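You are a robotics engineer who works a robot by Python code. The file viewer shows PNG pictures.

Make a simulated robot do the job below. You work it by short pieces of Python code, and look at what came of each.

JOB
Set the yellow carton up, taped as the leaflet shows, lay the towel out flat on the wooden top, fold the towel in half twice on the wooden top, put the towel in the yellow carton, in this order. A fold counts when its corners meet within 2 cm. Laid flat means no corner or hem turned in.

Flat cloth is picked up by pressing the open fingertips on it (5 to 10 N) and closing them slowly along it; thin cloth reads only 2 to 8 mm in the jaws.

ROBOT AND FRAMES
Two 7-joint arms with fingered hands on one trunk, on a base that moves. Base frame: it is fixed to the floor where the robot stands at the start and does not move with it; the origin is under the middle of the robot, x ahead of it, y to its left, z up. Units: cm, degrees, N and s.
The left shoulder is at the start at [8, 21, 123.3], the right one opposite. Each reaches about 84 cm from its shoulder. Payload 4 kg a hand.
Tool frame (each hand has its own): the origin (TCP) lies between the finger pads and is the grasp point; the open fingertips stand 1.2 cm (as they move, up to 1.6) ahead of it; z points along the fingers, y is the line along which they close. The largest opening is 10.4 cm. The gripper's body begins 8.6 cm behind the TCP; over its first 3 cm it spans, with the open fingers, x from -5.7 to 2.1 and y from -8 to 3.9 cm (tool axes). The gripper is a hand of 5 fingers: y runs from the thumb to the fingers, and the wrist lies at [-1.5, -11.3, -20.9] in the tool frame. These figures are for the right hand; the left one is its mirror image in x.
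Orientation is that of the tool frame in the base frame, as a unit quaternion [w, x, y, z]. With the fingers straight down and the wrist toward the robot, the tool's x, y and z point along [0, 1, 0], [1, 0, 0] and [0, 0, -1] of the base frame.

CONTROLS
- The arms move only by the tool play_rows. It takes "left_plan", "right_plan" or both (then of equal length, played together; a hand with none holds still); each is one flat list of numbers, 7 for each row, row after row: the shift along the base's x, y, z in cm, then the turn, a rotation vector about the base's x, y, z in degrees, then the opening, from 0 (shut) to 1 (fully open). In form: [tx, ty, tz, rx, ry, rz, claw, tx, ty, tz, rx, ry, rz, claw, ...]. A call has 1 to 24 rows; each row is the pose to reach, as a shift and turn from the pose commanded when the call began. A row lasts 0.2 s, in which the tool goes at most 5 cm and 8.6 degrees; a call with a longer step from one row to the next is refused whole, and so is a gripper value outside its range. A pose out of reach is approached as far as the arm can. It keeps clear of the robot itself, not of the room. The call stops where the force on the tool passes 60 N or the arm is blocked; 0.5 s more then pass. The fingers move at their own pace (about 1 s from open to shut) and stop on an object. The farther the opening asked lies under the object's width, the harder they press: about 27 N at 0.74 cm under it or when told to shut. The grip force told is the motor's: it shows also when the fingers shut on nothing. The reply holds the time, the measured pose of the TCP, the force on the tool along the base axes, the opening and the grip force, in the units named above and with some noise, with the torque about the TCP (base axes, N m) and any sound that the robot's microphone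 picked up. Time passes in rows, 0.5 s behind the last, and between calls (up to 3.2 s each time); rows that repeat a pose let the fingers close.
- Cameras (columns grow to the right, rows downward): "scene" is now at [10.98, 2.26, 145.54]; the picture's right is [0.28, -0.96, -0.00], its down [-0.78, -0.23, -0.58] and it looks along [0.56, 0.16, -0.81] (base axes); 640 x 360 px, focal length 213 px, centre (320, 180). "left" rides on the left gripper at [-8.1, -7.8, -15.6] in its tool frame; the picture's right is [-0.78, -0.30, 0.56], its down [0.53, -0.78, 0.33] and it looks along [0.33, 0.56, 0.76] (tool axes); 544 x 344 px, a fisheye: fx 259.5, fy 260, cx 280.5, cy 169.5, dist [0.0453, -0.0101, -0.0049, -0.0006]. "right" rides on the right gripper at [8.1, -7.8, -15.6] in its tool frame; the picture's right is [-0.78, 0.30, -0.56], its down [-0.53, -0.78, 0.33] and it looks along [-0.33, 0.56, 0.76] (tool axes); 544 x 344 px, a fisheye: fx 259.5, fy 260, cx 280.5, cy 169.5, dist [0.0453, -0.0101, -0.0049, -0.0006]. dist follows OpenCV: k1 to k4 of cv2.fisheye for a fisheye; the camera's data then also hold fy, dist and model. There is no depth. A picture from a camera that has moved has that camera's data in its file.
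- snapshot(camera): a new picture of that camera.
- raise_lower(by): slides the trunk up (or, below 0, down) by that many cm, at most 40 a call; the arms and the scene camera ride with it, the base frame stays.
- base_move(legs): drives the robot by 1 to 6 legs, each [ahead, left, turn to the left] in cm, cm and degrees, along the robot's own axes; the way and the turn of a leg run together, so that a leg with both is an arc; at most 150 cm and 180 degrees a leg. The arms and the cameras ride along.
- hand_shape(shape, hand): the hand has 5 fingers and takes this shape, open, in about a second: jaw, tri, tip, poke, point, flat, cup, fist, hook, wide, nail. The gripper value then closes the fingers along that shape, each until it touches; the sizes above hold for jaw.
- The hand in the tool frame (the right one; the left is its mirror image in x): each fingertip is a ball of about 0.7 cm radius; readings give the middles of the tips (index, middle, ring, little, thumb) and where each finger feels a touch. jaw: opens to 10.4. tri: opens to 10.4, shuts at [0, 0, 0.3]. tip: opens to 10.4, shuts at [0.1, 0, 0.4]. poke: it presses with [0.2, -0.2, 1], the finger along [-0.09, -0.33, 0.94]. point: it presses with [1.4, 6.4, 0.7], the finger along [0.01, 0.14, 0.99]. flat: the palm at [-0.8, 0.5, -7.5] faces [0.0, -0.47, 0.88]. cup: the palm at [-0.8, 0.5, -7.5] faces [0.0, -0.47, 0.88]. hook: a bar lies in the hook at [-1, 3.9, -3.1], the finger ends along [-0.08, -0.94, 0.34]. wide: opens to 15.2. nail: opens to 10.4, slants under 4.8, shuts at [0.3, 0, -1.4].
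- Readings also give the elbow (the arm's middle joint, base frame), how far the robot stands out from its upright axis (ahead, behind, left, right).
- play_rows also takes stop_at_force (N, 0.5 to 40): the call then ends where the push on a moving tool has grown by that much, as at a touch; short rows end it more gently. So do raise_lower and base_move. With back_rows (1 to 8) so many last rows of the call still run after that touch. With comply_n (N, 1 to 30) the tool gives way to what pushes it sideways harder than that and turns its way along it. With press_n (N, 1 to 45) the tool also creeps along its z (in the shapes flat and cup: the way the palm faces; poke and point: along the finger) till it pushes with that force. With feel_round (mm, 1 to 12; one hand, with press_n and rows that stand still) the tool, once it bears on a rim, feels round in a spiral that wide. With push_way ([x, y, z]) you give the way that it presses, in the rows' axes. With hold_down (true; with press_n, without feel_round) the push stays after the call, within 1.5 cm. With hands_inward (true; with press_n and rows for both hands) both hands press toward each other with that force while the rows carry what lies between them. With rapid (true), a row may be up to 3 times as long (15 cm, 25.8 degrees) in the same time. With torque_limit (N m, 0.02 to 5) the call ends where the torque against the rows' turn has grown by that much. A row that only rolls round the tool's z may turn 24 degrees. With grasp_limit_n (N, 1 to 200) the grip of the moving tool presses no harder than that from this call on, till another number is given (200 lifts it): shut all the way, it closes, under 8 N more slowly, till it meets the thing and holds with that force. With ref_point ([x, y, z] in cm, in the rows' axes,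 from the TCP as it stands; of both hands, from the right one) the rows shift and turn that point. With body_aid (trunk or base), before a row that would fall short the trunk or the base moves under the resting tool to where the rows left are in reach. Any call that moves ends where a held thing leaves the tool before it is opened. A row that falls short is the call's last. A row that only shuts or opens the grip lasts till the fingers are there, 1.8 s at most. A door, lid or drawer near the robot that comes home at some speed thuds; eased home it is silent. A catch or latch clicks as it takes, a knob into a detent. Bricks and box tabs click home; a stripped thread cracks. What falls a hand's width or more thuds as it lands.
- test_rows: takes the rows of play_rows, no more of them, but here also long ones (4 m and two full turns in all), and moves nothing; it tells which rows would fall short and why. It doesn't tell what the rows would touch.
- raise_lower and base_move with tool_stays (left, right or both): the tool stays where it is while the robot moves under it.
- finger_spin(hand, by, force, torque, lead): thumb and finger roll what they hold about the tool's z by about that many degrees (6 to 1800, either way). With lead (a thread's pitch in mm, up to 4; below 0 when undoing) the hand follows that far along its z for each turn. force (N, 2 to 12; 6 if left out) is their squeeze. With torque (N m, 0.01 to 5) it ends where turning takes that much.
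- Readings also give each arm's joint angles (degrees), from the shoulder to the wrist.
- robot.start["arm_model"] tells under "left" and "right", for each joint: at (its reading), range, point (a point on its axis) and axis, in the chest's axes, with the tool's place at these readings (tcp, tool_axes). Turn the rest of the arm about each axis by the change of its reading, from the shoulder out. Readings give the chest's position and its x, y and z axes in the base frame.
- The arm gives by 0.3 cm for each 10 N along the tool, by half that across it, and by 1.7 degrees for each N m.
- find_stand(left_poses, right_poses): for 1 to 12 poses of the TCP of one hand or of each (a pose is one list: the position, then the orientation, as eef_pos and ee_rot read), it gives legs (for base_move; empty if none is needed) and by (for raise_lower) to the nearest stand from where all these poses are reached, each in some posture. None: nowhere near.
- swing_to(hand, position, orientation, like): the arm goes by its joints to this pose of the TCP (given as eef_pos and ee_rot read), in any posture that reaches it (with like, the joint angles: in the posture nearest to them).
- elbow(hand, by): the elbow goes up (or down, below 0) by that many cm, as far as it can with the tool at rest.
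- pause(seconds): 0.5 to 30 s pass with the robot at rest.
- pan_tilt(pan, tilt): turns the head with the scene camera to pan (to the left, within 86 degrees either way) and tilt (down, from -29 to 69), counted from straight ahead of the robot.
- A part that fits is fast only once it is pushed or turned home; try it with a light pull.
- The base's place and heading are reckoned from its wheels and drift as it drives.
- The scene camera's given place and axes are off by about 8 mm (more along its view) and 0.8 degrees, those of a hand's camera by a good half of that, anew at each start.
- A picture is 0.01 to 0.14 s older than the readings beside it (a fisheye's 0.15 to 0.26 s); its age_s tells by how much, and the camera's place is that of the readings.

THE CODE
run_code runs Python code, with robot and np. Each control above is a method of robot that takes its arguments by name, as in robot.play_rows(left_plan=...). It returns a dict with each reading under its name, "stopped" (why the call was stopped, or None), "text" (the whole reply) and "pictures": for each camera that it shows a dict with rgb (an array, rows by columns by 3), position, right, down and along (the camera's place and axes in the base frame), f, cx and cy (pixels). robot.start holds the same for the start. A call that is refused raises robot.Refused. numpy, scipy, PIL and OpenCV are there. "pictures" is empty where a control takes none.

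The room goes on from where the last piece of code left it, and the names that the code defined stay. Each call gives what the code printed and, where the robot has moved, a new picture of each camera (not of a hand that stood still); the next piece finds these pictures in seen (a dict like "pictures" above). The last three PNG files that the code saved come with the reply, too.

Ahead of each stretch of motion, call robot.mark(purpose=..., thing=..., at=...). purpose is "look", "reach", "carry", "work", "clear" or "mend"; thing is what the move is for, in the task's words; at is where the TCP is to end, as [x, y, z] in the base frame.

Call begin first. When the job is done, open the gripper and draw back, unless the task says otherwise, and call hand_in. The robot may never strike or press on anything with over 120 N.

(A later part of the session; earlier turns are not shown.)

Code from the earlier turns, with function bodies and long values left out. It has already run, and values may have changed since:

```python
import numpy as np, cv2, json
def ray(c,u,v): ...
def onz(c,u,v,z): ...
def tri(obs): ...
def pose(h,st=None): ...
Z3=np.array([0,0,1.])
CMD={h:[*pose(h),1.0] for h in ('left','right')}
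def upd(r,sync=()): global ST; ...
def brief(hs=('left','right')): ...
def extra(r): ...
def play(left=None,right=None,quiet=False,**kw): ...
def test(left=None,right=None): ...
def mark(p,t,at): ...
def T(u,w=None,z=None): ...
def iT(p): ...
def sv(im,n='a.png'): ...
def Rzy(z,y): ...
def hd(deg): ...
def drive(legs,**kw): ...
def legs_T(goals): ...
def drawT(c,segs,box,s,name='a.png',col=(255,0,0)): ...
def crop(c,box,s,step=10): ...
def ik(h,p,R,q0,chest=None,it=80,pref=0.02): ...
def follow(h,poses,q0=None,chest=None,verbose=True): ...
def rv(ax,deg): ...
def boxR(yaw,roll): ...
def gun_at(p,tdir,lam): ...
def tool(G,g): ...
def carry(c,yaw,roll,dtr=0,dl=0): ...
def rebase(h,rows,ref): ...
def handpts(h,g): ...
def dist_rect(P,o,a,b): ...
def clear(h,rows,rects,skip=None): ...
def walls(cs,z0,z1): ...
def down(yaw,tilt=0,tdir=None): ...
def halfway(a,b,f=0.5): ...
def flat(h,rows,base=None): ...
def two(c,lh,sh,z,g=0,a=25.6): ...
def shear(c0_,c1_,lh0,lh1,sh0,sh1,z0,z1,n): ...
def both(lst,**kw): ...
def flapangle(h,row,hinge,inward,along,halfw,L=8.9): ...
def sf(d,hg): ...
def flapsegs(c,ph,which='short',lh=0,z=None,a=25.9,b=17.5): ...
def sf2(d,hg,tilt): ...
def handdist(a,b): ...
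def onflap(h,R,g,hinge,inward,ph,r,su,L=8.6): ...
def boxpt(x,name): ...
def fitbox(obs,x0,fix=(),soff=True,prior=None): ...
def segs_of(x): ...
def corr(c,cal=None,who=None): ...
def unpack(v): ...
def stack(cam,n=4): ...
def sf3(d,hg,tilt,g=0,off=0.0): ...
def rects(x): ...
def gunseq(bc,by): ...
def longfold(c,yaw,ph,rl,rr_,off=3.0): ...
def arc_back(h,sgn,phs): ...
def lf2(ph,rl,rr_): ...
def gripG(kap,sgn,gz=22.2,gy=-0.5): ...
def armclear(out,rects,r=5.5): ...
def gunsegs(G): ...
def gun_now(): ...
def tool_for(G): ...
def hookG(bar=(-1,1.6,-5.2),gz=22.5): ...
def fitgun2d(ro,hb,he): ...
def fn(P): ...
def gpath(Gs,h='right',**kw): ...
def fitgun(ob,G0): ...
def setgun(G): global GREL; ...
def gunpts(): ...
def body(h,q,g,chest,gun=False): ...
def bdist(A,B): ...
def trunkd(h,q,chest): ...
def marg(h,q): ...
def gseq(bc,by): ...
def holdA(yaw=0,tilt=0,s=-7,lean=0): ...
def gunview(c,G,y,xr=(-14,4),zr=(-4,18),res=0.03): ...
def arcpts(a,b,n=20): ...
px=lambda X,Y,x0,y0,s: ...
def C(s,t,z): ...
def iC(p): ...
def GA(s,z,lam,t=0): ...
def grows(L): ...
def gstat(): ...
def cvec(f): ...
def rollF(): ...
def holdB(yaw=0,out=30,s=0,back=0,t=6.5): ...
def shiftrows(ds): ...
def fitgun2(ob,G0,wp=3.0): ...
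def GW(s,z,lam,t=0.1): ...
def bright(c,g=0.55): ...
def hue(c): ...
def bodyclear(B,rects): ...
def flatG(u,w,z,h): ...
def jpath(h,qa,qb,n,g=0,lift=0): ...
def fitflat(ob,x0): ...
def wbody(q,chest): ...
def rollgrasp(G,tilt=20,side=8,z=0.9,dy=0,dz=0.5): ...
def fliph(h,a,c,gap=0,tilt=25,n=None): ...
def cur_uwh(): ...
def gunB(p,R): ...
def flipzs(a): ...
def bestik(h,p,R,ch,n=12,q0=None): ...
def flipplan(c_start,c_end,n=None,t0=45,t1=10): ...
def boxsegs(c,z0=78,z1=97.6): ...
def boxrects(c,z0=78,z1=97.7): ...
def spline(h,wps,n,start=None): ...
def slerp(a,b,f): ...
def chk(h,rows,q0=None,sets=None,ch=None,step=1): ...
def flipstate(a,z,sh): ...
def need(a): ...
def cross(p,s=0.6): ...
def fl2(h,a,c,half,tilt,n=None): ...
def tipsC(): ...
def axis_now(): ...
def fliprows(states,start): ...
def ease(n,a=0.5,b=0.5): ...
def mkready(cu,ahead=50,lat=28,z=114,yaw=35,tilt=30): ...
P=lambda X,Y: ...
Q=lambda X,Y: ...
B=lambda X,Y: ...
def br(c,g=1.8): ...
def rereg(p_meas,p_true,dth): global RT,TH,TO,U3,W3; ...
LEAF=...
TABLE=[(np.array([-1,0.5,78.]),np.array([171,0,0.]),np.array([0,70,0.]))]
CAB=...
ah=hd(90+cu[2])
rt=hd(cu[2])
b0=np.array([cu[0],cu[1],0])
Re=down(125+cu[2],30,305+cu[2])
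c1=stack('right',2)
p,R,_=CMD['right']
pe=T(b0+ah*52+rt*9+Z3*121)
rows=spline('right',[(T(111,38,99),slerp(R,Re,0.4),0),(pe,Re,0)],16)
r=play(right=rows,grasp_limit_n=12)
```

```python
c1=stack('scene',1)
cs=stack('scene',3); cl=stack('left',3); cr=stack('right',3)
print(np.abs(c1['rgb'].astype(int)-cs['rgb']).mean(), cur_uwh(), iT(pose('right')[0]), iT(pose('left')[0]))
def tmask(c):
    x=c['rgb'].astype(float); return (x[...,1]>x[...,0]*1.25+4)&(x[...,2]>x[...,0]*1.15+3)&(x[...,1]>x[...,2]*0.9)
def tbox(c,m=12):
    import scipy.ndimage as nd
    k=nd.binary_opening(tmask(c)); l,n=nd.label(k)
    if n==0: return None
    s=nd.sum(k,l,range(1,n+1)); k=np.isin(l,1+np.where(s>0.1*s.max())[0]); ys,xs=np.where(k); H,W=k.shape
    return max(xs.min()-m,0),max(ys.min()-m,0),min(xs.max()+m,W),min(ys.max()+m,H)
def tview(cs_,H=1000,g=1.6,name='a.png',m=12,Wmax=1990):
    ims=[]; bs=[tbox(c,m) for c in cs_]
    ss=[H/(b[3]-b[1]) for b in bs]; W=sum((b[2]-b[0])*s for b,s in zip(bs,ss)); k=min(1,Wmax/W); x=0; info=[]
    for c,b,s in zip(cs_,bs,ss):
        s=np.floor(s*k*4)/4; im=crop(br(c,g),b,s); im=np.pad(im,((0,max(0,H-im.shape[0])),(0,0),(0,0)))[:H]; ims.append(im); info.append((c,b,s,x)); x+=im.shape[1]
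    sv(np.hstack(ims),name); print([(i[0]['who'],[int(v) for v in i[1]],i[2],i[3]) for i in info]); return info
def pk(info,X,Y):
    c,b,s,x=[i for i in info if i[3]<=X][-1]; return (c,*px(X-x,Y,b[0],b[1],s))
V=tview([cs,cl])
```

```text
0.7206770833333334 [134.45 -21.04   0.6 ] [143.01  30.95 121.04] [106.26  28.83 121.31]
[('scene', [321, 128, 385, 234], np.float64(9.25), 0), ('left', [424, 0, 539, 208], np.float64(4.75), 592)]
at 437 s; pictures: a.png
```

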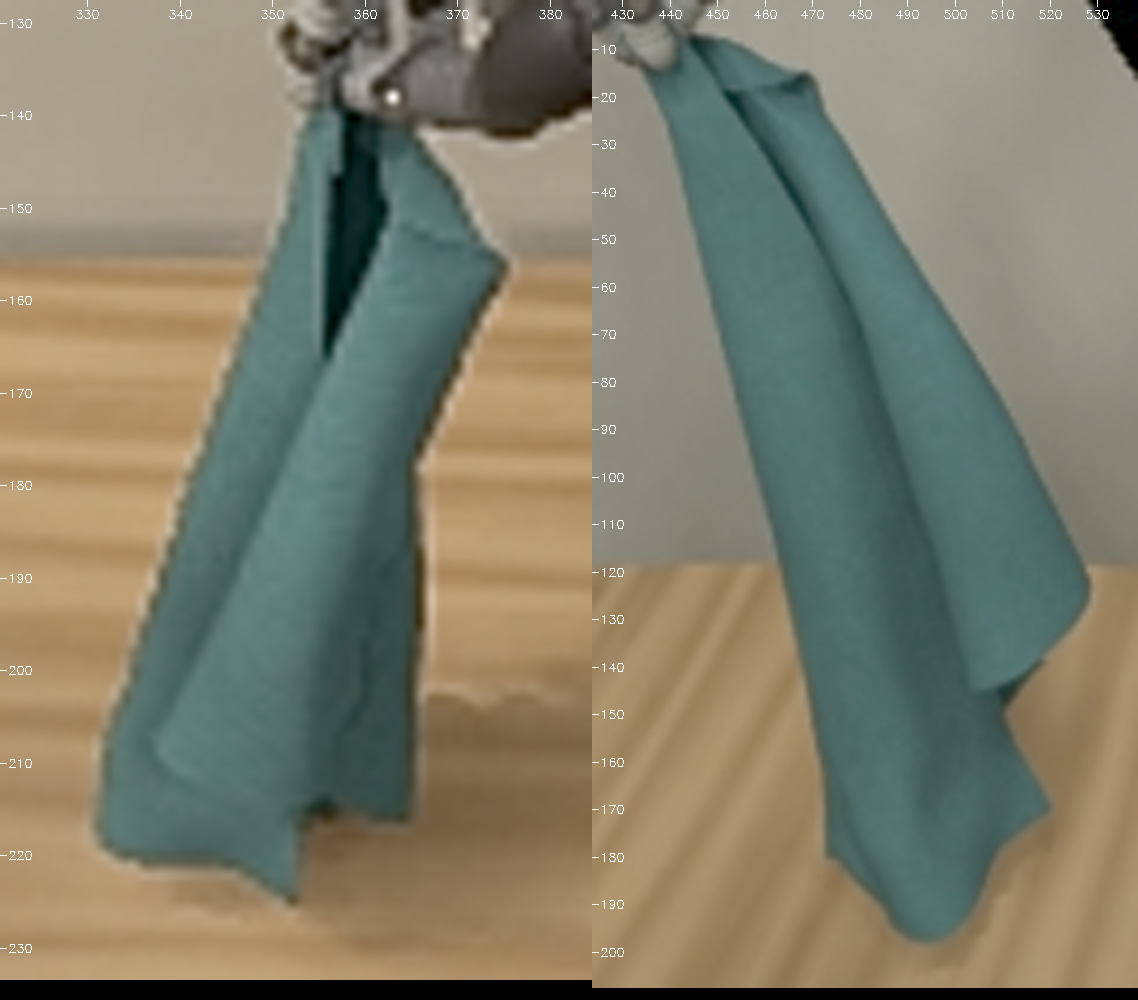

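```python
cs0,cl0=cs,cl
cs=stack('scene',5); cl=stack('left',5); cr=stack('right',5)
print(np.abs(cl0['rgb'].astype(int)-cl['rgb']).mean())
def enh(c,box,s,lo=None,hi=None):
    x0,y0,x1,y1=box; im=c['rgb'].astype(float); k=tmask(c); g=im[...,1]; v=g[y0:y1,x0:x1][k[y0:y1,x0:x1]]
    lo,hi=np.percentile(v,1) if lo is None else lo,np.percentile(v,99.5) if hi is None else hi
    o=dict(c); o['rgb']=np.clip((im-lo*0.6)/(hi-lo*0.6)*235,0,255).astype(np.uint8); return crop(o,box,s)
def mv(items,name='a.png'):
    ims=[];info=[];x=0
    for c,b,s in items:
        im=enh(c,b,s); ims.append(im); info.append((c,b,s,x)); x+=im.shape[1]
    H=max(i.shape[0] for i in ims); sv(np.hstack([np.pad(i,((0,H-i.shape[0]),(0,0),(0,0))) for i in ims]),name); return info
V=mv([(cs,(322,170,378,235),15),(cl,(460,95,540,205),9)])
V2=mv([(cr,(70,190,310,344),7)],'b.png')
```

```text
5.7984460499316
at 437 s; pictures: a.png, b.png
```

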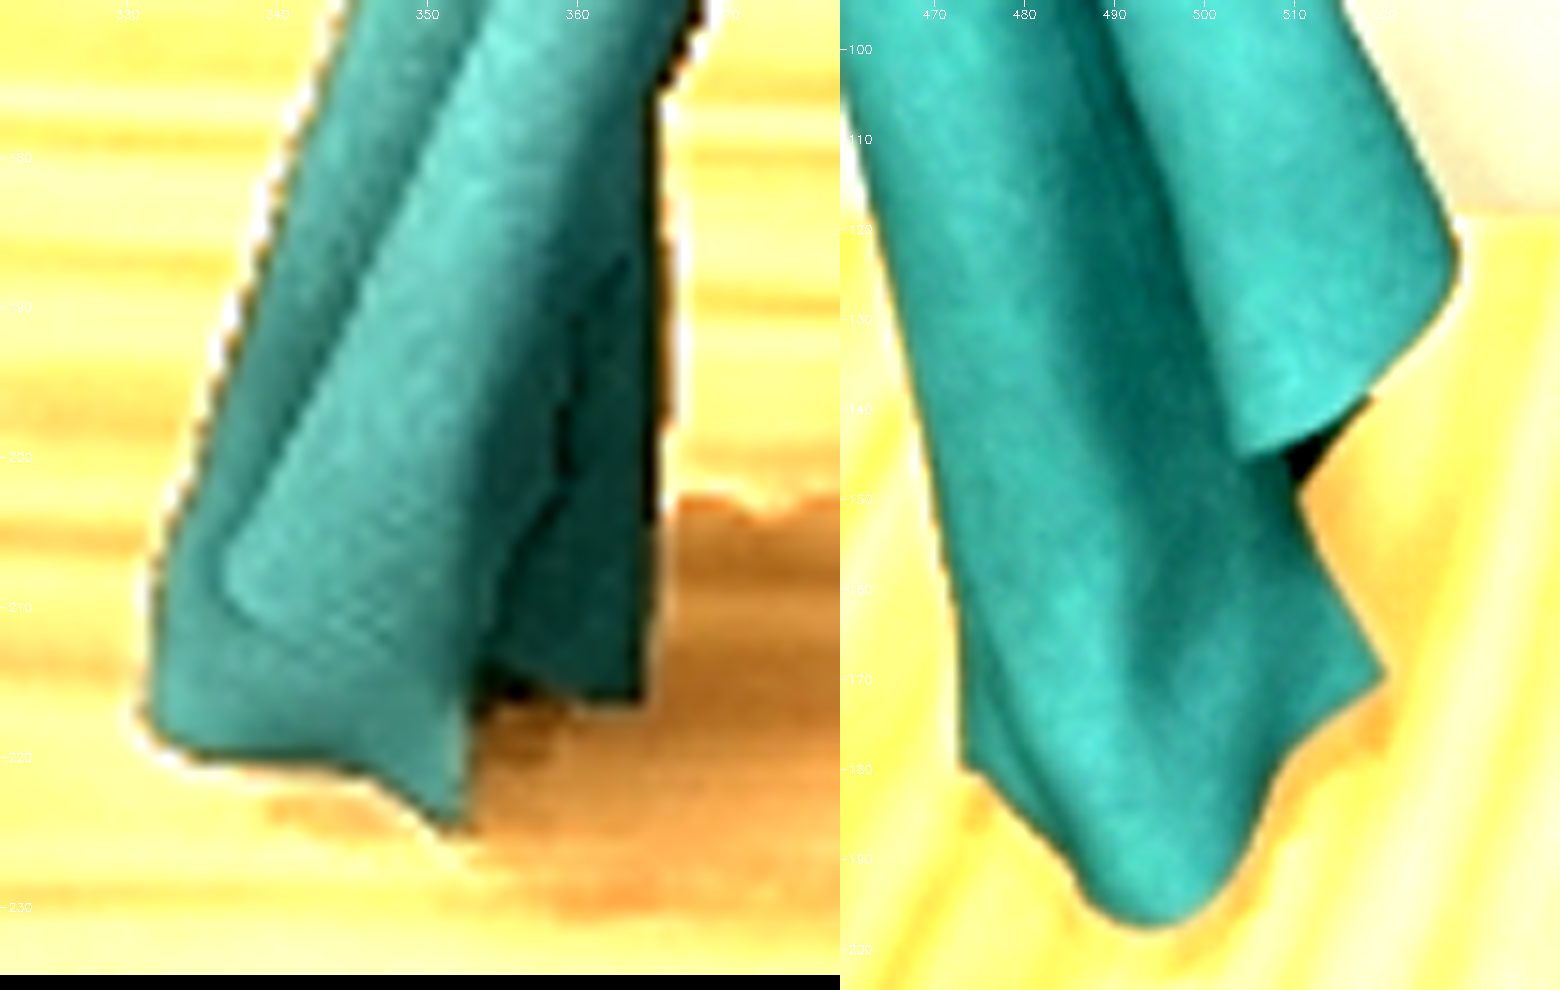

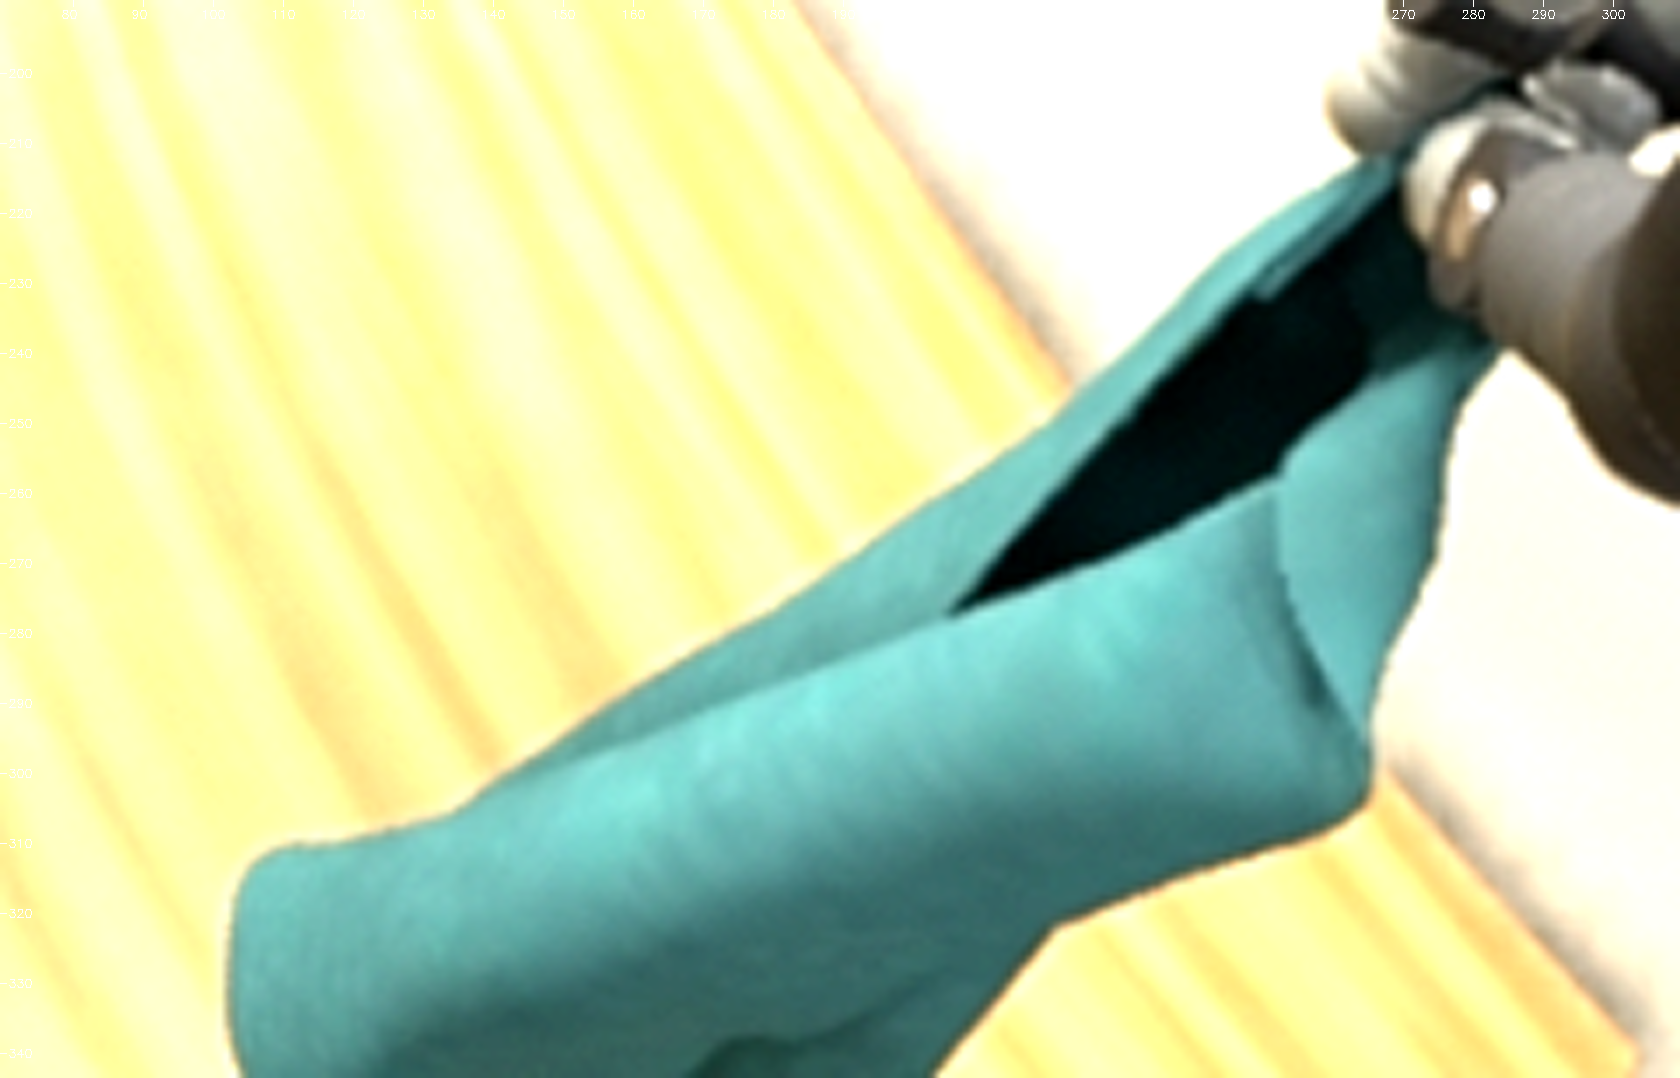

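```python
pr=iT(pose('right')[0])
def tt(n,*pts,info=None):
    P_,e=tri([pk(info or V,*p) if len(p)==2 else p for p in pts]); P_=iT(P_); print(n,P_.round(1),e,'d %.1f'%np.linalg.norm(P_-pr)); return P_
tt('tip1',(460,832),(1388,676))
tt('tip2 vs L(518,139)',(645,700),(1372,398))
tt('tip2 vs L(473,180)',(645,700),(962,768))
tt('left fold',(150,735),(1150,927))
tt('front cone',(235,605),(1245,457))
tt('front cone2',(400,660),(1455,265))
V0=[(cs,(321,128,385,234),9.25,0),(cl,(424,0,539,208),4.75,592)]
tt('knee',(507,265),(812,76),info=V0)
tt('slit end',(327,360),(830,250),info=V0)
def epi(ca,uv,cb,ds=np.linspace(20,90,60)):
    o,d=ray(ca,*uv); return np.array([o+d*t for t in ds])
print(iT(cl['position']),iT(cs['position']),iT(cr['position']))
```

```text
tip1 [145.   27.5  84.5] [0.02, 0.02] d 36.7
tip2 vs L(518,139) [148.7  28.1  89.6] [0.01, 0.01] d 32.0
tip2 vs L(473,180) [155.2  46.3  63.4] [2.32, 2.32] d 60.8
left fold [137.9  31.6  82.7] [0.32, 0.32] d 38.7
front cone [139.1  27.1  96.5] [0.7, 0.7] d 25.1
front cone2 [141.9  23.3  99.4] [0.11, 0.11] d 22.9
knee [147.4  29.3 116.9] [0.29, 0.29] d 6.3
slit end [143.2  29.7 112.6] [0.11, 0.11] d 8.6
[105.16  12.63 130.94] [134.21  -9.43 153.09] [144.67  15.26 130.33]
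at 437 s; pictures: none, as the robot has not moved
```

```python
print([iT(onz(cl,473,180,z)).round(1) for z in(78,80,82,85)])
def shake(head,pitch=0,roll=0):
    """left hand, index side up, fingers pointing along heading head, pitched up by pitch"""
    z=hd(head)*np.cos(np.radians(pitch))+Z3*np.sin(np.radians(pitch)); y=hd(head+90)
    return RT*Rzy(z,y)*rv([0,0,1],roll)
print(RT.inv().apply(shake(60).apply([-8.1,-7.8,-15.6])))
SETS={'leaf':LEAF,'tab':TABLE,'cab':CAB}
for yaw in(75,90):
    pe=T(137,46,134); Re=down(yaw,38,yaw+180)
    rr=spline('right',[(pe,Re,0)],14); o=chk('right',rr,sets={},step=3); print(iT(o[-1][3][3]),iT(o[-1][3][5]))
for head in(45,60):
    pl=T(129,31,101.5); Rl=shake(head); R0=CMD['left'][1]
    rl=spline('left',[(T(119,31,113),slerp(R0,Rl,0.5),0.65),(pl,Rl,0.5),(T(135,43,100),Rl,0.5)],18); o=chk('left',rl,sets={'leaf':LEAF},step=2); print(iT(o[-1][3][3]),iT(o[-1][3][5]))
```

```text
[array([145.2,  41.1,  78. ]), array([143.7,  40. ,  80. ]), array([142.2,  38.9,  82. ]), array([139.9,  37.3,  85. ])]
[ -1.05 -17.41   8.1 ]
right max step 1.6 4.0
right ep 0.0 marg [32, 35, 31, 27, 23] q [  8. 101. -75.  75.  24. -88.  72.]
    box [111.9, 110.2, 106.5, 103.2, 100.9]
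    leaf [41.8, 41.6, 40.0, 39.7, 40.9]
    tab [42.1, 44.3, 45.6, 46.3, 46.6]
[161.29  15.99 134.68] [133.58  23.99 143.19]
right max step 1.6 2.9
right ep 0.0 marg [32, 35, 32, 29, 26] q [ 18.  98. -71.  82.  29. -74.  64.]
    box [111.9, 111.4, 108.6, 106.1, 104.0]
    leaf [41.8, 42.6, 41.6, 41.4, 42.1]
    tab [42.1, 44.2, 45.2, 45.9, 46.4]
[166.02  14.84 133.21] [139.1   23.77 143.19]
left max step 4.3 9.3
left ep 0.0 marg [32, 34, 34, 32, 30, 36, 31, 26, 2] q [105. -38. -86.  71.  99. -22. -52.]
    leaf [14.1, 14.1, 11.6, 8.3, 5.4, 7.9, 11.6, 13.9, 17.0]
[131.89 -10.37 106.08] [127.47  18.42  98.61]
left max step 4.4 9.8
left ep 0.0 marg [32, 33, 31, 29, 30, 34, 18, 13, 3] q [104. -55. -69.  66. 121. -30. -92.]
    leaf [14.0, 14.1, 11.5, 8.3, 7.5, 9.3, 13.6, 18.3, 23.0]
[137.89  -8.77 112.83] [133.55  17.37  98.62]
at 437 s; pictures: none, as the robot has not moved
```

```python
for head,pl in ((30,(135,43,100)),(45,(135,43,100)),(60,(135,43,100)),(45,(129,34,100)),(30,(127,37,100)),(45,(135,52,100))):
    q,ep,er,pt=ik('left',T(*pl),shake(head),[80,30,-66,80,105,-60,0],it=150)
    print(head,pl,round(ep,1),q.round(0),'elb',iT(pt[3]).round(0),'wr',iT(pt[5]).round(0),'leaf',bodyclear(body('left',q,0.5,None),LEAF))
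o=follow('left',[r_[:2] for r_ in rl[::2]])
```

```text
30 (135, 43, 100) 0.0 [-14.  18.  -1.  65. 130. -11. -41.] elb [115.  -6. 100.] wr [123.  23.  99.] leaf 9.4
45 (135, 43, 100) 0.0 [ 16.  26. -65.  66.  98.  34.  19.] elb [108.  -2. 102.] wr [128.  20.  99.] leaf 7.9
60 (135, 43, 100) 0.0 [  1.  29. -60.  61. 108.  57.  14.] elb [111.   0. 103.] wr [134.  19.  99.] leaf 9.1
45 (129, 34, 100) 0.0 [ 84. -34. -65.  88.  92. -27. -37.] elb [130. -17. 105.] wr [122.  11.  99.] leaf 11.9
30 (127, 37, 100) 0.0 [ 52.   7. -62.  80. 118. -16. -22.] elb [110. -13. 100.] wr [115.  17.  99.] leaf 3.7
45 (135, 52, 100) 0.0 [ -4.  38. -41.  41.  80.  27.  38.] elb [113.   4. 105.] wr [128.  29.  99.] leaf 7.6
l tcp [107.  29. 121.] err 0.0 0.0 way 0.0 [ 75.  58. -54. 107.  86. -64. -17.] elb [ 89.  -9. 113.] wr [ 95.  13. 132.]
l tcp [111.  31. 119.] err 0.0 0.0 way 0.0 [ 74.  47. -58. 112.  75. -55.  -4.] elb [ 92.  -9. 108.] wr [ 98.  13. 128.]
l tcp [115.  31. 116.] err 0.0 0.0 way 0.0 [ 73.  31. -62. 116.  60. -49.   7.] elb [ 99. -11. 103.] wr [103.  12. 122.]
l tcp [119.  31. 113.] err 0.0 0.0 way 0.0 [ 74.   7. -65. 118.  47. -42.   7.] elb [110. -14. 100.] wr [108.  10. 117.]
l tcp [122.  30. 110.] err 0.0 0.0 way 0.0 [ 69. -23. -54. 117.  53. -35. -12.] elb [125. -19. 102.] wr [113.   7. 110.]
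l tcp [124.  28. 106.] err 0.0 0.1 way 0.0 [ 54. -32. -47. 110.  85. -14. -34.] elb [126. -25. 105.] wr [120.   5. 105.]
l tcp [127.  29. 103.] err 0.0 0.0 way 0.0 [ 72. -48. -52.  99. 113. -24. -67.] elb [135. -22. 110.] wr [126.   5. 101.]
l tcp [131.  34. 101.] err 0.0 0.0 way 0.0 [ 87. -53. -59.  85. 118. -28. -79.] elb [138. -16. 112.] wr [130.  10.  99.]
l tcp [134.  41. 100.] err 0.0 0.0 way 0.0 [104. -55. -69.  66. 121. -30. -92.] elb [138.  -9. 113.] wr [134.  17.  99.]
at 437 s; pictures: none, as the robot has not moved
```

```python
pe=T(144,47,134); Re=down(68,38,255)
rr=spline('right',[(pe,Re,0)],18); o=chk('right',rr,sets={},step=3); print(iT(o[-1][3][3]),iT(o[-1][3][5]))
Rl=shake(35,-15); pl=T(132,36,103); R0=CMD['left'][1]
rl=spline('left',[(T(121,35,114),slerp(R0,Rl,0.5),0.65),(pl,Rl,0.5)],18); o=follow('left',[r_[:2] for r_ in rl[1::2]]+[(T(143,44,100),Rl)]); print([float(bodyclear(body('left',x[0],0.5,None),LEAF)) for x in o])
t=test(left=rl+[(T(143,44,100),Rl,0.5)],right=rr)
```

```text
right max step 1.2 3.4
right ep 0.0 marg [32, 34, 35, 32, 29, 26] q [ 19.  98. -72.  82.  23. -87.  73.]
    box [112.2, 112.5, 110.6, 108.9, 107.7, 106.9]
    leaf [42.0, 43.3, 42.6, 42.5, 43.1, 44.7]
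    tab [42.0, 43.6, 44.3, 45.3, 45.9, 46.3]
[166.57  14.64 133.09] [139.8   24.41 142.68]
left max step 2.2 5.3
l tcp [109.  30. 120.] err 0.0 0.0 way 0.0 [ 73.  58. -56. 107.  83. -62. -11.] elb [ 89.  -8. 113.] wr [ 96.  14. 132.]
l tcp [113.  32. 119.] err 0.0 0.0 way 0.0 [ 69.  53. -59. 109.  74. -57.   2.] elb [ 91.  -7. 111.] wr [ 99.  15. 129.]
l tcp [116.  33. 117.] err 0.0 0.0 way 0.0 [ 65.  47. -61. 109.  64. -52.  15.] elb [ 93.  -6. 108.] wr [103.  16. 126.]
l tcp [120.  35. 115.] err 0.0 0.0 way 0.0 [ 60.  39. -63. 109.  52. -48.  27.] elb [ 96.  -6. 106.] wr [106.  17. 123.]
l tcp [123.  35. 113.] err 0.0 0.0 way 0.0 [ 56.  31. -62. 108.  41. -44.  37.] elb [100.  -7. 103.] wr [110.  17. 120.]
l tcp [126.  36. 110.] err 0.0 0.0 way 0.0 [ 50.  22. -61. 106.  31. -39.  47.] elb [104.  -8. 101.] wr [113.  17. 116.]
l tcp [128.  36. 108.] err 0.0 0.0 way 0.0 [ 44.  14. -58. 103.  20. -33.  58.] elb [108. -10. 100.] wr [116.  16. 113.]
l tcp [131.  36. 105.] err 0.0 0.0 way 0.0 [ 35.   9. -53.  99.   7. -26.  75.] elb [110. -12. 100.] wr [120.  15. 109.]
l tcp [132.  36. 103.] err 0.0 0.0 way 0.0 [ 28.   7. -49.  96.  -5. -23.  91.] elb [111. -12. 100.] wr [122.  15. 107.]
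l tcp [143.  44. 100.] err 0.0 0.1 way 0.0 [-10.  28. -29.  65. -44. -22. 141.] elb [114.  -1. 102.] wr [133.  23. 104.]
[15.5, 14.6, 11.9, 9.5, 7.3, 6.3, 7.3, 9.5, 10.9, 11.4]
every row is in reach
left fingertips at the last pose, as now bent (base frame): [[195.0, 21.5, 100.5], [194.6, 21.4, 98.8], [193.8, 21.1, 97.3], [192.3, 20.1, 96.3], [198.6, 12.5, 99.9]]
right fingertips at the last pose, as now bent (base frame): [[197.9, 20.8, 134.1], [199.7, 19.9, 134.2], [200.4, 18.3, 133.8], [201.5, 16.8, 134.8], [198.3, 19.6, 134.2]]
at 437 s; pictures: scene
```

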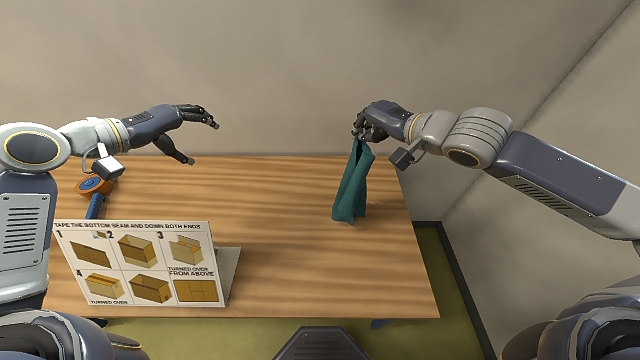

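```python
pl=T(130,35.5,104)
rl=spline('left',[(T(120,35,115),slerp(R0,Rl,0.5),0.65),(pl,Rl,0.5)],18)
mark('reach','towel',T(143,44,100))
r=play(left=rl,right=rr); print(iT(r['left_elbow']),r['chest position'])
```

```text
left max step 2.1 5.3
  > left joints allow a turn about the tool's z of: [10.0, -140.0]
  > right joints allow a turn about the tool's z of: [90.0, -60.0]
  > stops so far: 2, the hardest at 90 N
left p [181.98  11.13 104.02] err [ 0.08 -0.06  0.02] rerr 0.3 F [-0.3, 0.6, 0.3] w 5.2 gf 0.1 q [37.0, 4.1, -53.7, 100.4, 3.6, -24.8, 80.5]
right p [197.96  19.64 133.86] err [ 0.04 -0.   -0.14] rerr 0.5 F [-0.1, -0.5, 0.2] w 0.0 gf 11.5 q [17.0, 102.8, -76.7, 78.1, 25.9, -88.5, 77.8]
[111.16 -13.69  99.64] [174.75, -44.6, 129.46]
at 441 s; pictures: scene, right, left
```

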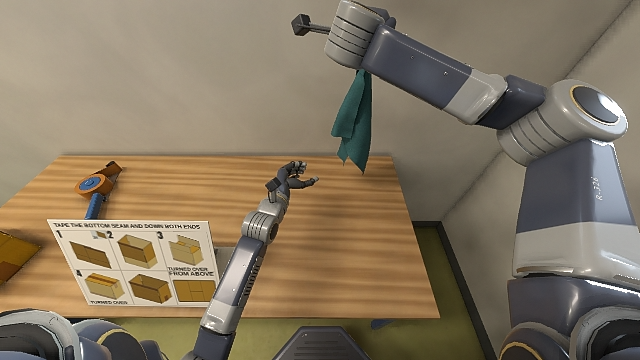

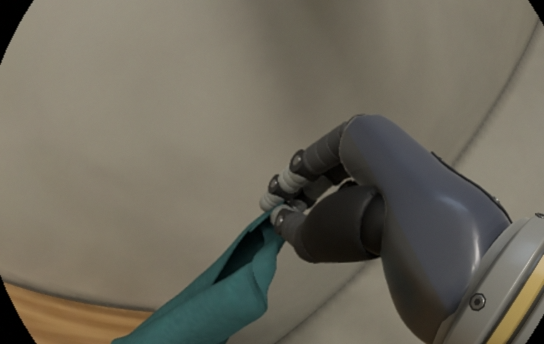

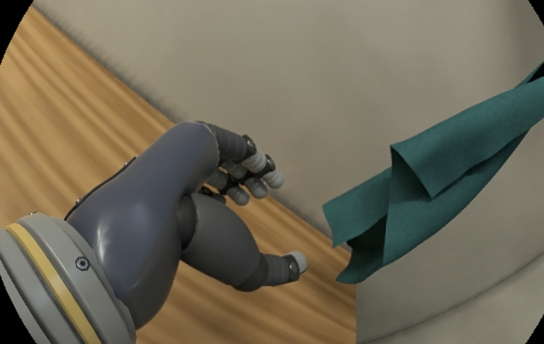

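```python
def settle(cam='left',n=8):
    a=stack(cam,1)
    for i in range(n):
        b=stack(cam,1); d=(tmask(a)!=tmask(b)).sum(); a=b
        if d<40: break
    return d
print(settle())
cs=stack('scene',4); cl=stack('left',4); cr=stack('right',3); pr=iT(pose('right')[0])
V=tview([cs,cl],H=1000,g=1.7)
```

```text
242
[('scene', [319, 58, 382, 180], np.float64(8.0), 0), ('left', [313, 55, 544, 294], np.float64(4.0), 504)]
at 443 s; pictures: a.png
```

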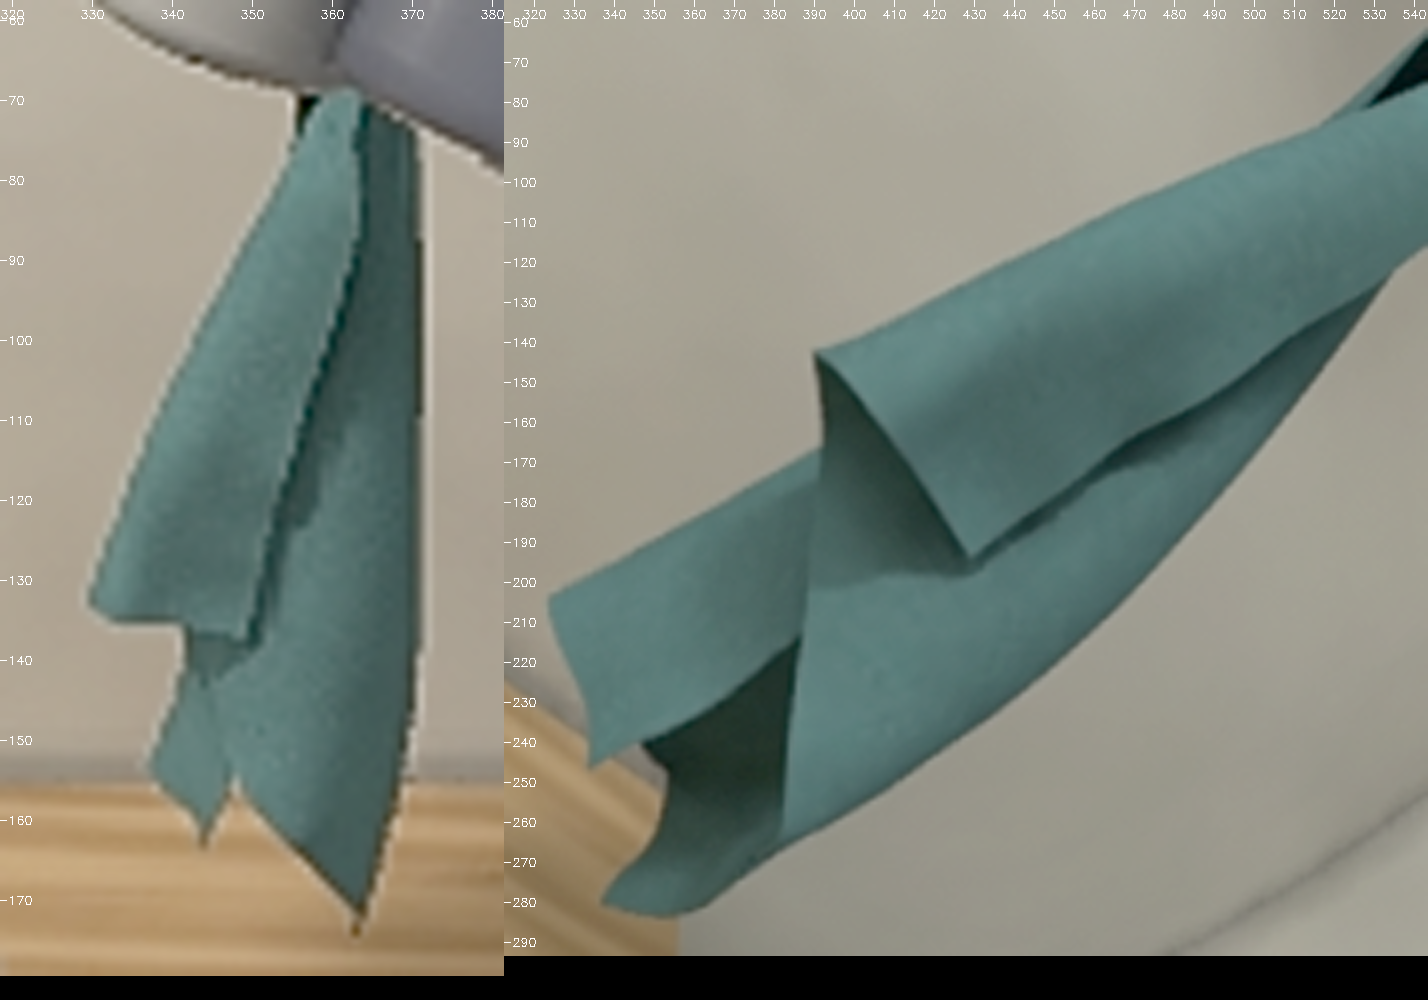

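```python
cs=stack('scene',4); cl=stack('left',4)
V=[(cs,V[0][1],V[0][2],V[0][3]),(cl,V[1][1],V[1][2],V[1][3])]
print(pr)
Ksh=tt('short nb',(252,641),(972,557)); Klg=tt('long nb',(203,848),(590,768)); Kop=tt('opposite',(356,935),(602,903))
Kf=tt('long fold',(143,765),(548,598)); Kc=tt('cone',(88,603),(815,352))
V=mv([(cs,(322,110,378,182),13),(cl,(312,130,450,295),6)])
```

```text
[144.04  47.   133.86]
short nb [143.   44.  110.8] [0.23, 0.23] d 23.3
long nb [142.4  45.7  96.9] [0.31, 0.31] d 37.0
opposite [150.7  47.5  89.3] [0.01, 0.01] d 45.1
long fold [139.9  51.9  96.8] [0.06, 0.06] d 37.6
cone [136.5  46.2 111.1] [0.36, 0.36] d 24.0
at 443 s; pictures: a.png
```

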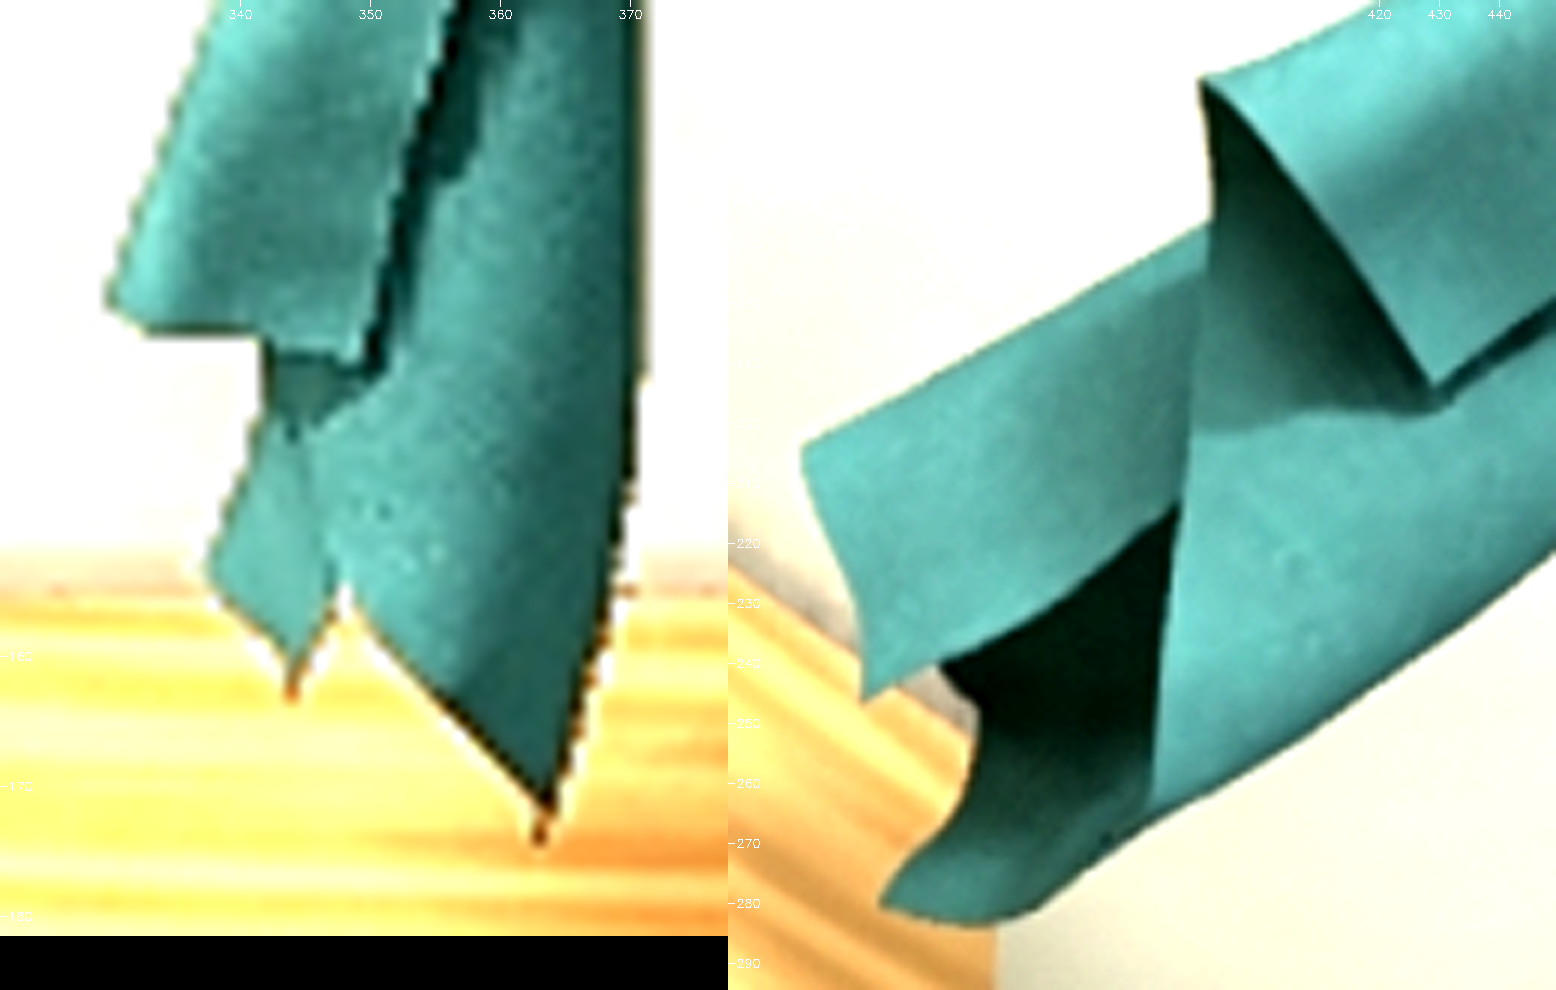

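```python
def dens(pl,n=200):
    pl=np.array(pl,float); s=np.r_[0,np.cumsum(np.linalg.norm(np.diff(pl,axis=0),axis=1))]; t=np.linspace(0,s[-1],n); return np.c_[np.interp(t,s,pl[:,0]),np.interp(t,s,pl[:,1])]
def curve3(info,plA,plB,n=6,name=''):
    A=dens(plA,n); Bq=dens(plB,150); out=[]
    for a in A:
        best=min((tri([pk(info,*a),pk(info,*b)]) for b in Bq),key=lambda x:x[1][0]); out.append([*iT(best[0]),best[1][0]])
    out=np.array(out); print(name); print(out.round(1)); return out
hem=curve3(V,[(862,702),(940,662),(1030,618),(1110,562),(1178,505)],[(292,700),(335,610),(345,585),(380,480)],5,'hem')
bot=curve3(V,[(862,702),(858,615),(830,540),(800,455)],[(292,700),(275,660),(240,620),(205,575)],5,'bottom edge')
oth=curve3(V,[(1200,320),(1178,505),(1160,680),(1150,810)],[(265,350),(298,440),(325,545),(350,605),(450,710),(550,810)],6,'other panel edge')
```

```text
hem
[[142.5  45.8  96.8   0.3]
 [142.6  45.4  99.    0. ]
 [143.3  45.8 100.9   0. ]
 [143.8  46.5 102.6   0. ]
 [144.2  47.2 104.4   0.1]]
bottom edge
[[142.5  45.8  96.8   0.3]
 [142.2  47.3  96.7   0. ]
 [141.6  48.8  96.8   0. ]
 [140.8  50.3  96.7   0. ]
 [140.2  52.1  96.4   0.1]]
other panel edge
[[141.1  47.9 107.5   0. ]
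 [141.8  46.4 106.4   0. ]
 [142.3  44.7 105.5   0. ]
 [142.8  43.1 104.6   0. ]
 [143.9  42.1 103.4   0. ]
 [145.5  41.3 101.9   0. ]]
at 443 s; pictures: none, as the robot has not moved
```

```python
Rl=shake(78,6); pgl=T(142.45,47.5,99.0); zl=Rl.apply([0,0,1]); R0=CMD['left'][1]
rl=spline('left',[(T(137,37,100),slerp(R0,Rl,0.6),0.45),(pgl-zl*6.5,Rl,0.42)],10)
o=follow('left',[r_[:2] for r_ in rl[1::2]]+[(pgl,Rl)])
t=test(left=rl+[(pgl,Rl,0.42)])
if 'every row is in reach' in t['text']:
    mark('reach','towel',pgl)
    r=play(left=rl); print(iT(r['left_elbow']))
    cs=stack('scene',3); cl=stack('left',3)
    pp=[iT(pgl+Rl.apply(x)) for x in([0,0,0],[0,2.9,0.3],[0,-2.9,0.3])]
    S=[(a[:3],b[:3]) for cv in(hem,bot) for a,b in zip(cv,cv[1:])]+[(pp[1],pp[2]),(pp[0],iT(CMD['left'][0]))]
    a=drawT(br(cl,1.5),S,(220,90,480,330),4,None); b=drawT(br(cs,1.5),S,(310,110,390,206),10,None); sv(np.hstack([a,b]),'a.png')
```

```text
left max step 1.8 5.4
l tcp [132.  36. 103.] err 0.0 0.1 way 0.0 [ 24.   3. -50.  95. -43. -22. 128.] elb [112. -13.  99.] wr [124.  13. 105.]
l tcp [135.  36. 101.] err 0.0 0.0 way 0.0 [ -1.   8. -39.  84. -78. -39. 169.] elb [112. -11. 100.] wr [131.  12. 102.]
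l tcp [137.  37. 100.] err 0.8 5.5 way 1.8 [-59.  16.  21.  74. -90. -47. 172.] elb [119. -10. 100.] wr [137.  13. 101.]
l tcp [140.  40.  99.] err 1.6 13.3 way 4.4 [-52.  25.  10.  63. -87. -59. 172.] elb [122.  -7. 101.] wr [142.  15. 102.]
l tcp [141.  41.  98.] err 2.3 18.6 way 6.2 [-52.  30.  10.  56. -87. -63. 172.] elb [124.  -5. 103.] wr [144.  17. 103.]
l tcp [142.  48.  99.] err 2.9 20.6 way 6.9 [-46.  40.  10.  45. -88. -56. 172.] elb [126.  -1. 105.] wr [145.  22. 104.]
left hand would fall short: row 5, 6, 7, 8, 9, 10, 11 (row 5: joint 7 at its end (1 is at the shoulder); short by 1.1 cm and 4.0 degrees; the last pose is in reach with the trunk moved by -5.0 cm; with body_aid the robot looks for a place from which the rows are in reach)
left fingertips at the last pose, as now bent (base frame): [[193.7, 22.0, 99.6], [193.8, 22.2, 97.9], [193.6, 22.0, 96.3], [193.0, 21.1, 94.7], [199.8, 19.3, 99.0]]
at 443 s; pictures: scene
```

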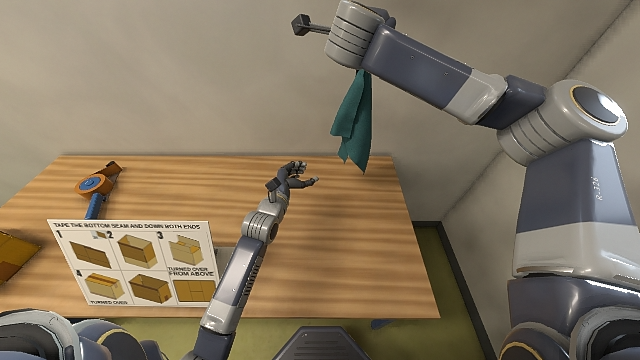

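```python
for hd1,pt1,pm in ((38,12,(134,36,103)),(42,18,(135,36,103)),(46,22,(136,37,103)),(35,20,(134,36,103))):
    Rl=shake(78,8); zl=Rl.apply([0,0,1])
    rl=spline('left',[(T(*pm),shake(hd1,pt1),0.45),(pgl-zl*6.5,Rl,0.42)],12)
    o=follow('left',[r_[:2] for r_ in rl]+[(pgl,Rl)],verbose=False); print([x[0][4:].round(0).tolist() for x in o[::2]],o[-1][1].round(1))
    t=robot.test_rows(left_plan=flat('left',rl+[(pgl,Rl,0.42)])); print(t['text'][:200])
```

```text
left max step 1.8 7.5
[[5.0, -19.0, 81.0], [21.0, 3.0, 71.0], [41.0, 24.0, 61.0], [66.0, 44.0, 42.0], [86.0, 65.0, 31.0], [96.0, 79.0, 34.0], [76.0, 71.0, 40.0]] 1.4
left hand would fall short: row 13 (row 13: joint 4 at its end (1 is at the shoulder); short by 4.9 cm and 0.0 degrees; the last pose is in reach with the trunk moved by -20.0 cm; with body_aid the ro
left max step 1.8 7.9
[[3.0, -19.0, 83.0], [41.0, 6.0, 52.0], [43.0, 30.0, 61.0], [65.0, 50.0, 48.0], [85.0, 67.0, 35.0], [96.0, 79.0, 34.0], [76.0, 71.0, 40.0]] 1.4
left hand would fall short: row 10, 11, 12, 13 (row 10: joint 1 at its end (1 is at the shoulder); short by 0.7 cm and 3.0 degrees; the last pose is in reach with the trunk moved by -20.0 cm; with bod
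left max step 1.7 8.2
[[0.0, -19.0, 85.0], [33.0, 7.0, 57.0], [21.0, 30.0, 73.0], [27.0, 44.0, 66.0], [34.0, 54.0, 49.0], [34.0, 69.0, 40.0], [30.0, 70.0, 40.0]] 1.4
left hand would fall short: row 13 (row 13: joint 4 at its end (1 is at the shoulder); short by 5.0 cm and 0.0 degrees; the last pose is in reach with the trunk moved by -20.0 cm; with body_aid the ro
left max step 1.9 9.1
[[8.0, -18.0, 78.0], [42.0, 11.0, 62.0], [48.0, 35.0, 70.0], [66.0, 50.0, 55.0], [89.0, 68.0, 37.0], [103.0, 81.0, 35.0], [79.0, 71.0, 40.0]] 1.4
left hand would fall short: row 13 (row 13: joint 4 at its end (1 is at the shoulder); short by 4.9 cm and 0.0 degrees; the last pose is in reach with the trunk moved by -20.0 cm; with body_aid the ro
at 443 s; pictures: scene
```

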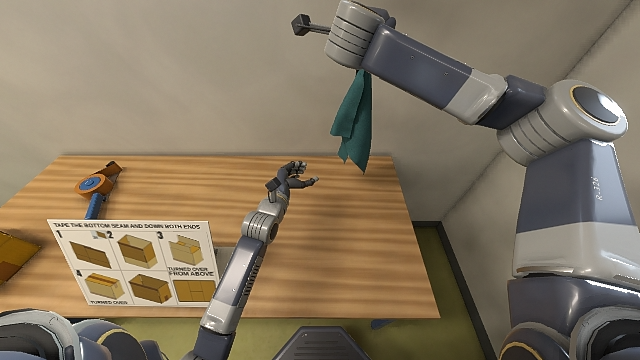

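```python
dT=np.array([-7.5,-3.5,4.0]); dW=RT.apply(dT)
Rl=shake(75,6); zl=Rl.apply([0,0,1]); pgl=T(142.45,47.5,99.0)+dW
p,R,_=CMD['right']
n=14; f=(1-np.cos(np.linspace(0,np.pi,n+1)[1:]))/2
rr=[(p+dW*x,R,0) for x in f]
rl=spline('left',[(T(131,35.5,104.5),shake(39,10),0.45),(pgl-zl*7.5,Rl,0.42)],n)
o=follow('left',[r_[:2] for r_ in rl[1::2]]+[(pgl,Rl)])
t=test(left=rl+[(pgl,Rl,0.42)],right=rr)
if 'every row is in reach' in t['text']:
    mark('reach','towel',pgl)
    r=play(left=rl,right=rr); print(iT(r['left_elbow']))
```

```text
left max step 0.5 5.8
l tcp [130.  35. 104.] err 0.0 0.0 way 0.0 [ 38.   1. -54.  96.  10. -13.  77.] elb [112. -14.  99.] wr [120.  14. 105.]
l tcp [131.  35. 104.] err 0.0 0.1 way 0.0 [ 52.   1. -69.  90.  -7.   3.  99.] elb [112. -15.  99.] wr [121.  14. 102.]
l tcp [131.  36. 104.] err 0.0 0.0 way 0.0 [ 49.   3. -72.  85.  39.  16.  60.] elb [111. -14.  99.] wr [123.  14.  99.]
l tcp [132.  36. 104.] err 0.0 0.0 way 0.0 [ 33.   6. -66.  81.  66.  31.  37.] elb [110. -12. 100.] wr [126.  13.  98.]
l tcp [132.  36. 103.] err 0.0 0.0 way 0.0 [ 17.  12. -63.  78.  86.  51.  21.] elb [110.  -9. 100.] wr [131.  13.  99.]
l tcp [133.  37. 103.] err 0.0 0.0 way 0.0 [  0.  20. -59.  71.  98.  71.  15.] elb [111.  -4. 101.] wr [136.  13.  99.]
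l tcp [133.  37. 102.] err 0.0 0.0 way 0.0 [ -9.  24. -55.  65. 103.  80.  14.] elb [113.  -2. 102.] wr [139.  14.  99.]
l tcp [135.  44. 103.] err 0.0 0.0 way 0.0 [-17.  37. -49.  48. 110.  76.  19.] elb [117.   4. 105.] wr [141.  21.  99.]
every row is in reach
left fingertips at the last pose, as now bent (base frame): [[185.7, 20.2, 103.6], [185.8, 20.4, 101.9], [185.6, 20.2, 100.3], [185.0, 19.4, 98.7], [191.7, 17.2, 103.0]]
right fingertips at the last pose, as now bent (base frame): [[189.9, 19.0, 138.2], [191.7, 18.1, 138.1], [192.3, 16.4, 137.8], [193.4, 14.9, 138.8], [190.3, 17.7, 138.2]]
  > left joints allow a turn about the tool's z of: [360.0, -80.0]
  > right joints allow a turn about the tool's z of: [50.0, -120.0]
  > stops so far: 2, the hardest at 90 N
left p [185.06  11.85 102.2 ] err [-0.05 -0.01 -0.02] rerr 0.3 F [-0.1, -1.1, -0.1] w 4.41 gf 0.1 q [-7.7, 24.5, -56.6, 66.3, 104.3, 80.8, 13.7]
right p [189.98  17.72 137.93] err [ 0.11 -0.   -0.07] rerr 0.2 F [-0.6, -0.8, -0.1] w 0.0 gf 11.8 q [4.3, 109.1, -76.4, 72.4, 28.4, -97.2, 77.8]
[112.7   -1.91 101.64]
at 447 s; pictures: scene, right, left
```

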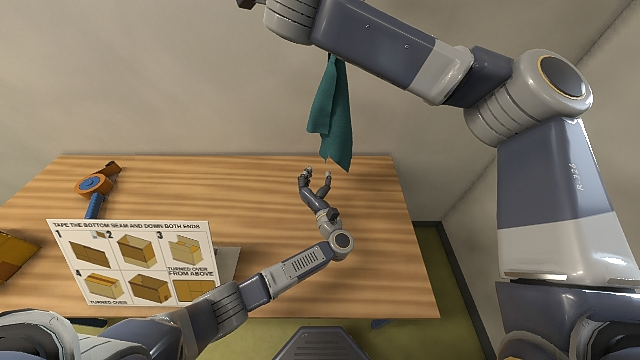

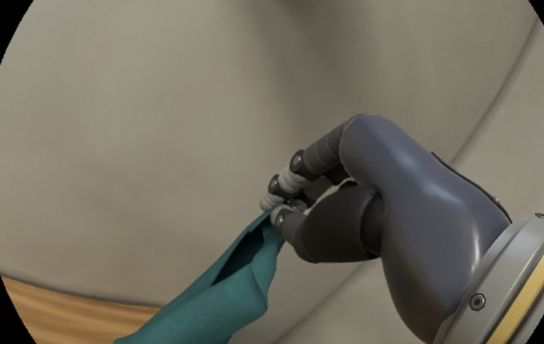

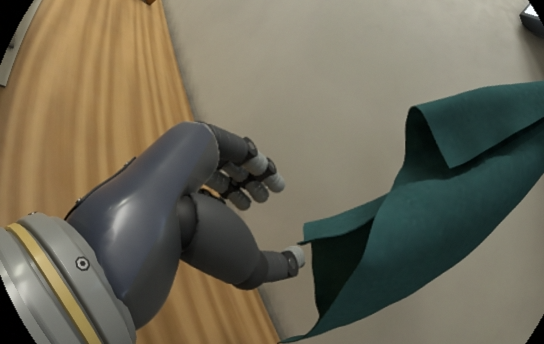

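```python
print(settle())
cs=stack('scene',4); cl=stack('left',4)
S=[(a[:3]+dT,b[:3]+dT) for cv in(hem,bot) for a,b in zip(cv,cv[1:])]
pp=[iT(pgl+Rl.apply(x)) for x in([0,0,0],[0,2.9,0.3],[0,-2.9,0.3])]; S+=[(pp[1],pp[2])]
V=[(cl,(270,170,420,344),6,0),(cs,(295,115,360,190),14,900)]
a=drawT(br(cl,1.7),S,V[0][1],6,None); b=drawT(br(cs,1.5),S,V[1][1],14,None); sv(np.hstack([a[:1044],b[:1044]]),'a.png')
```

```text
978
at 448 s; pictures: a.png
```

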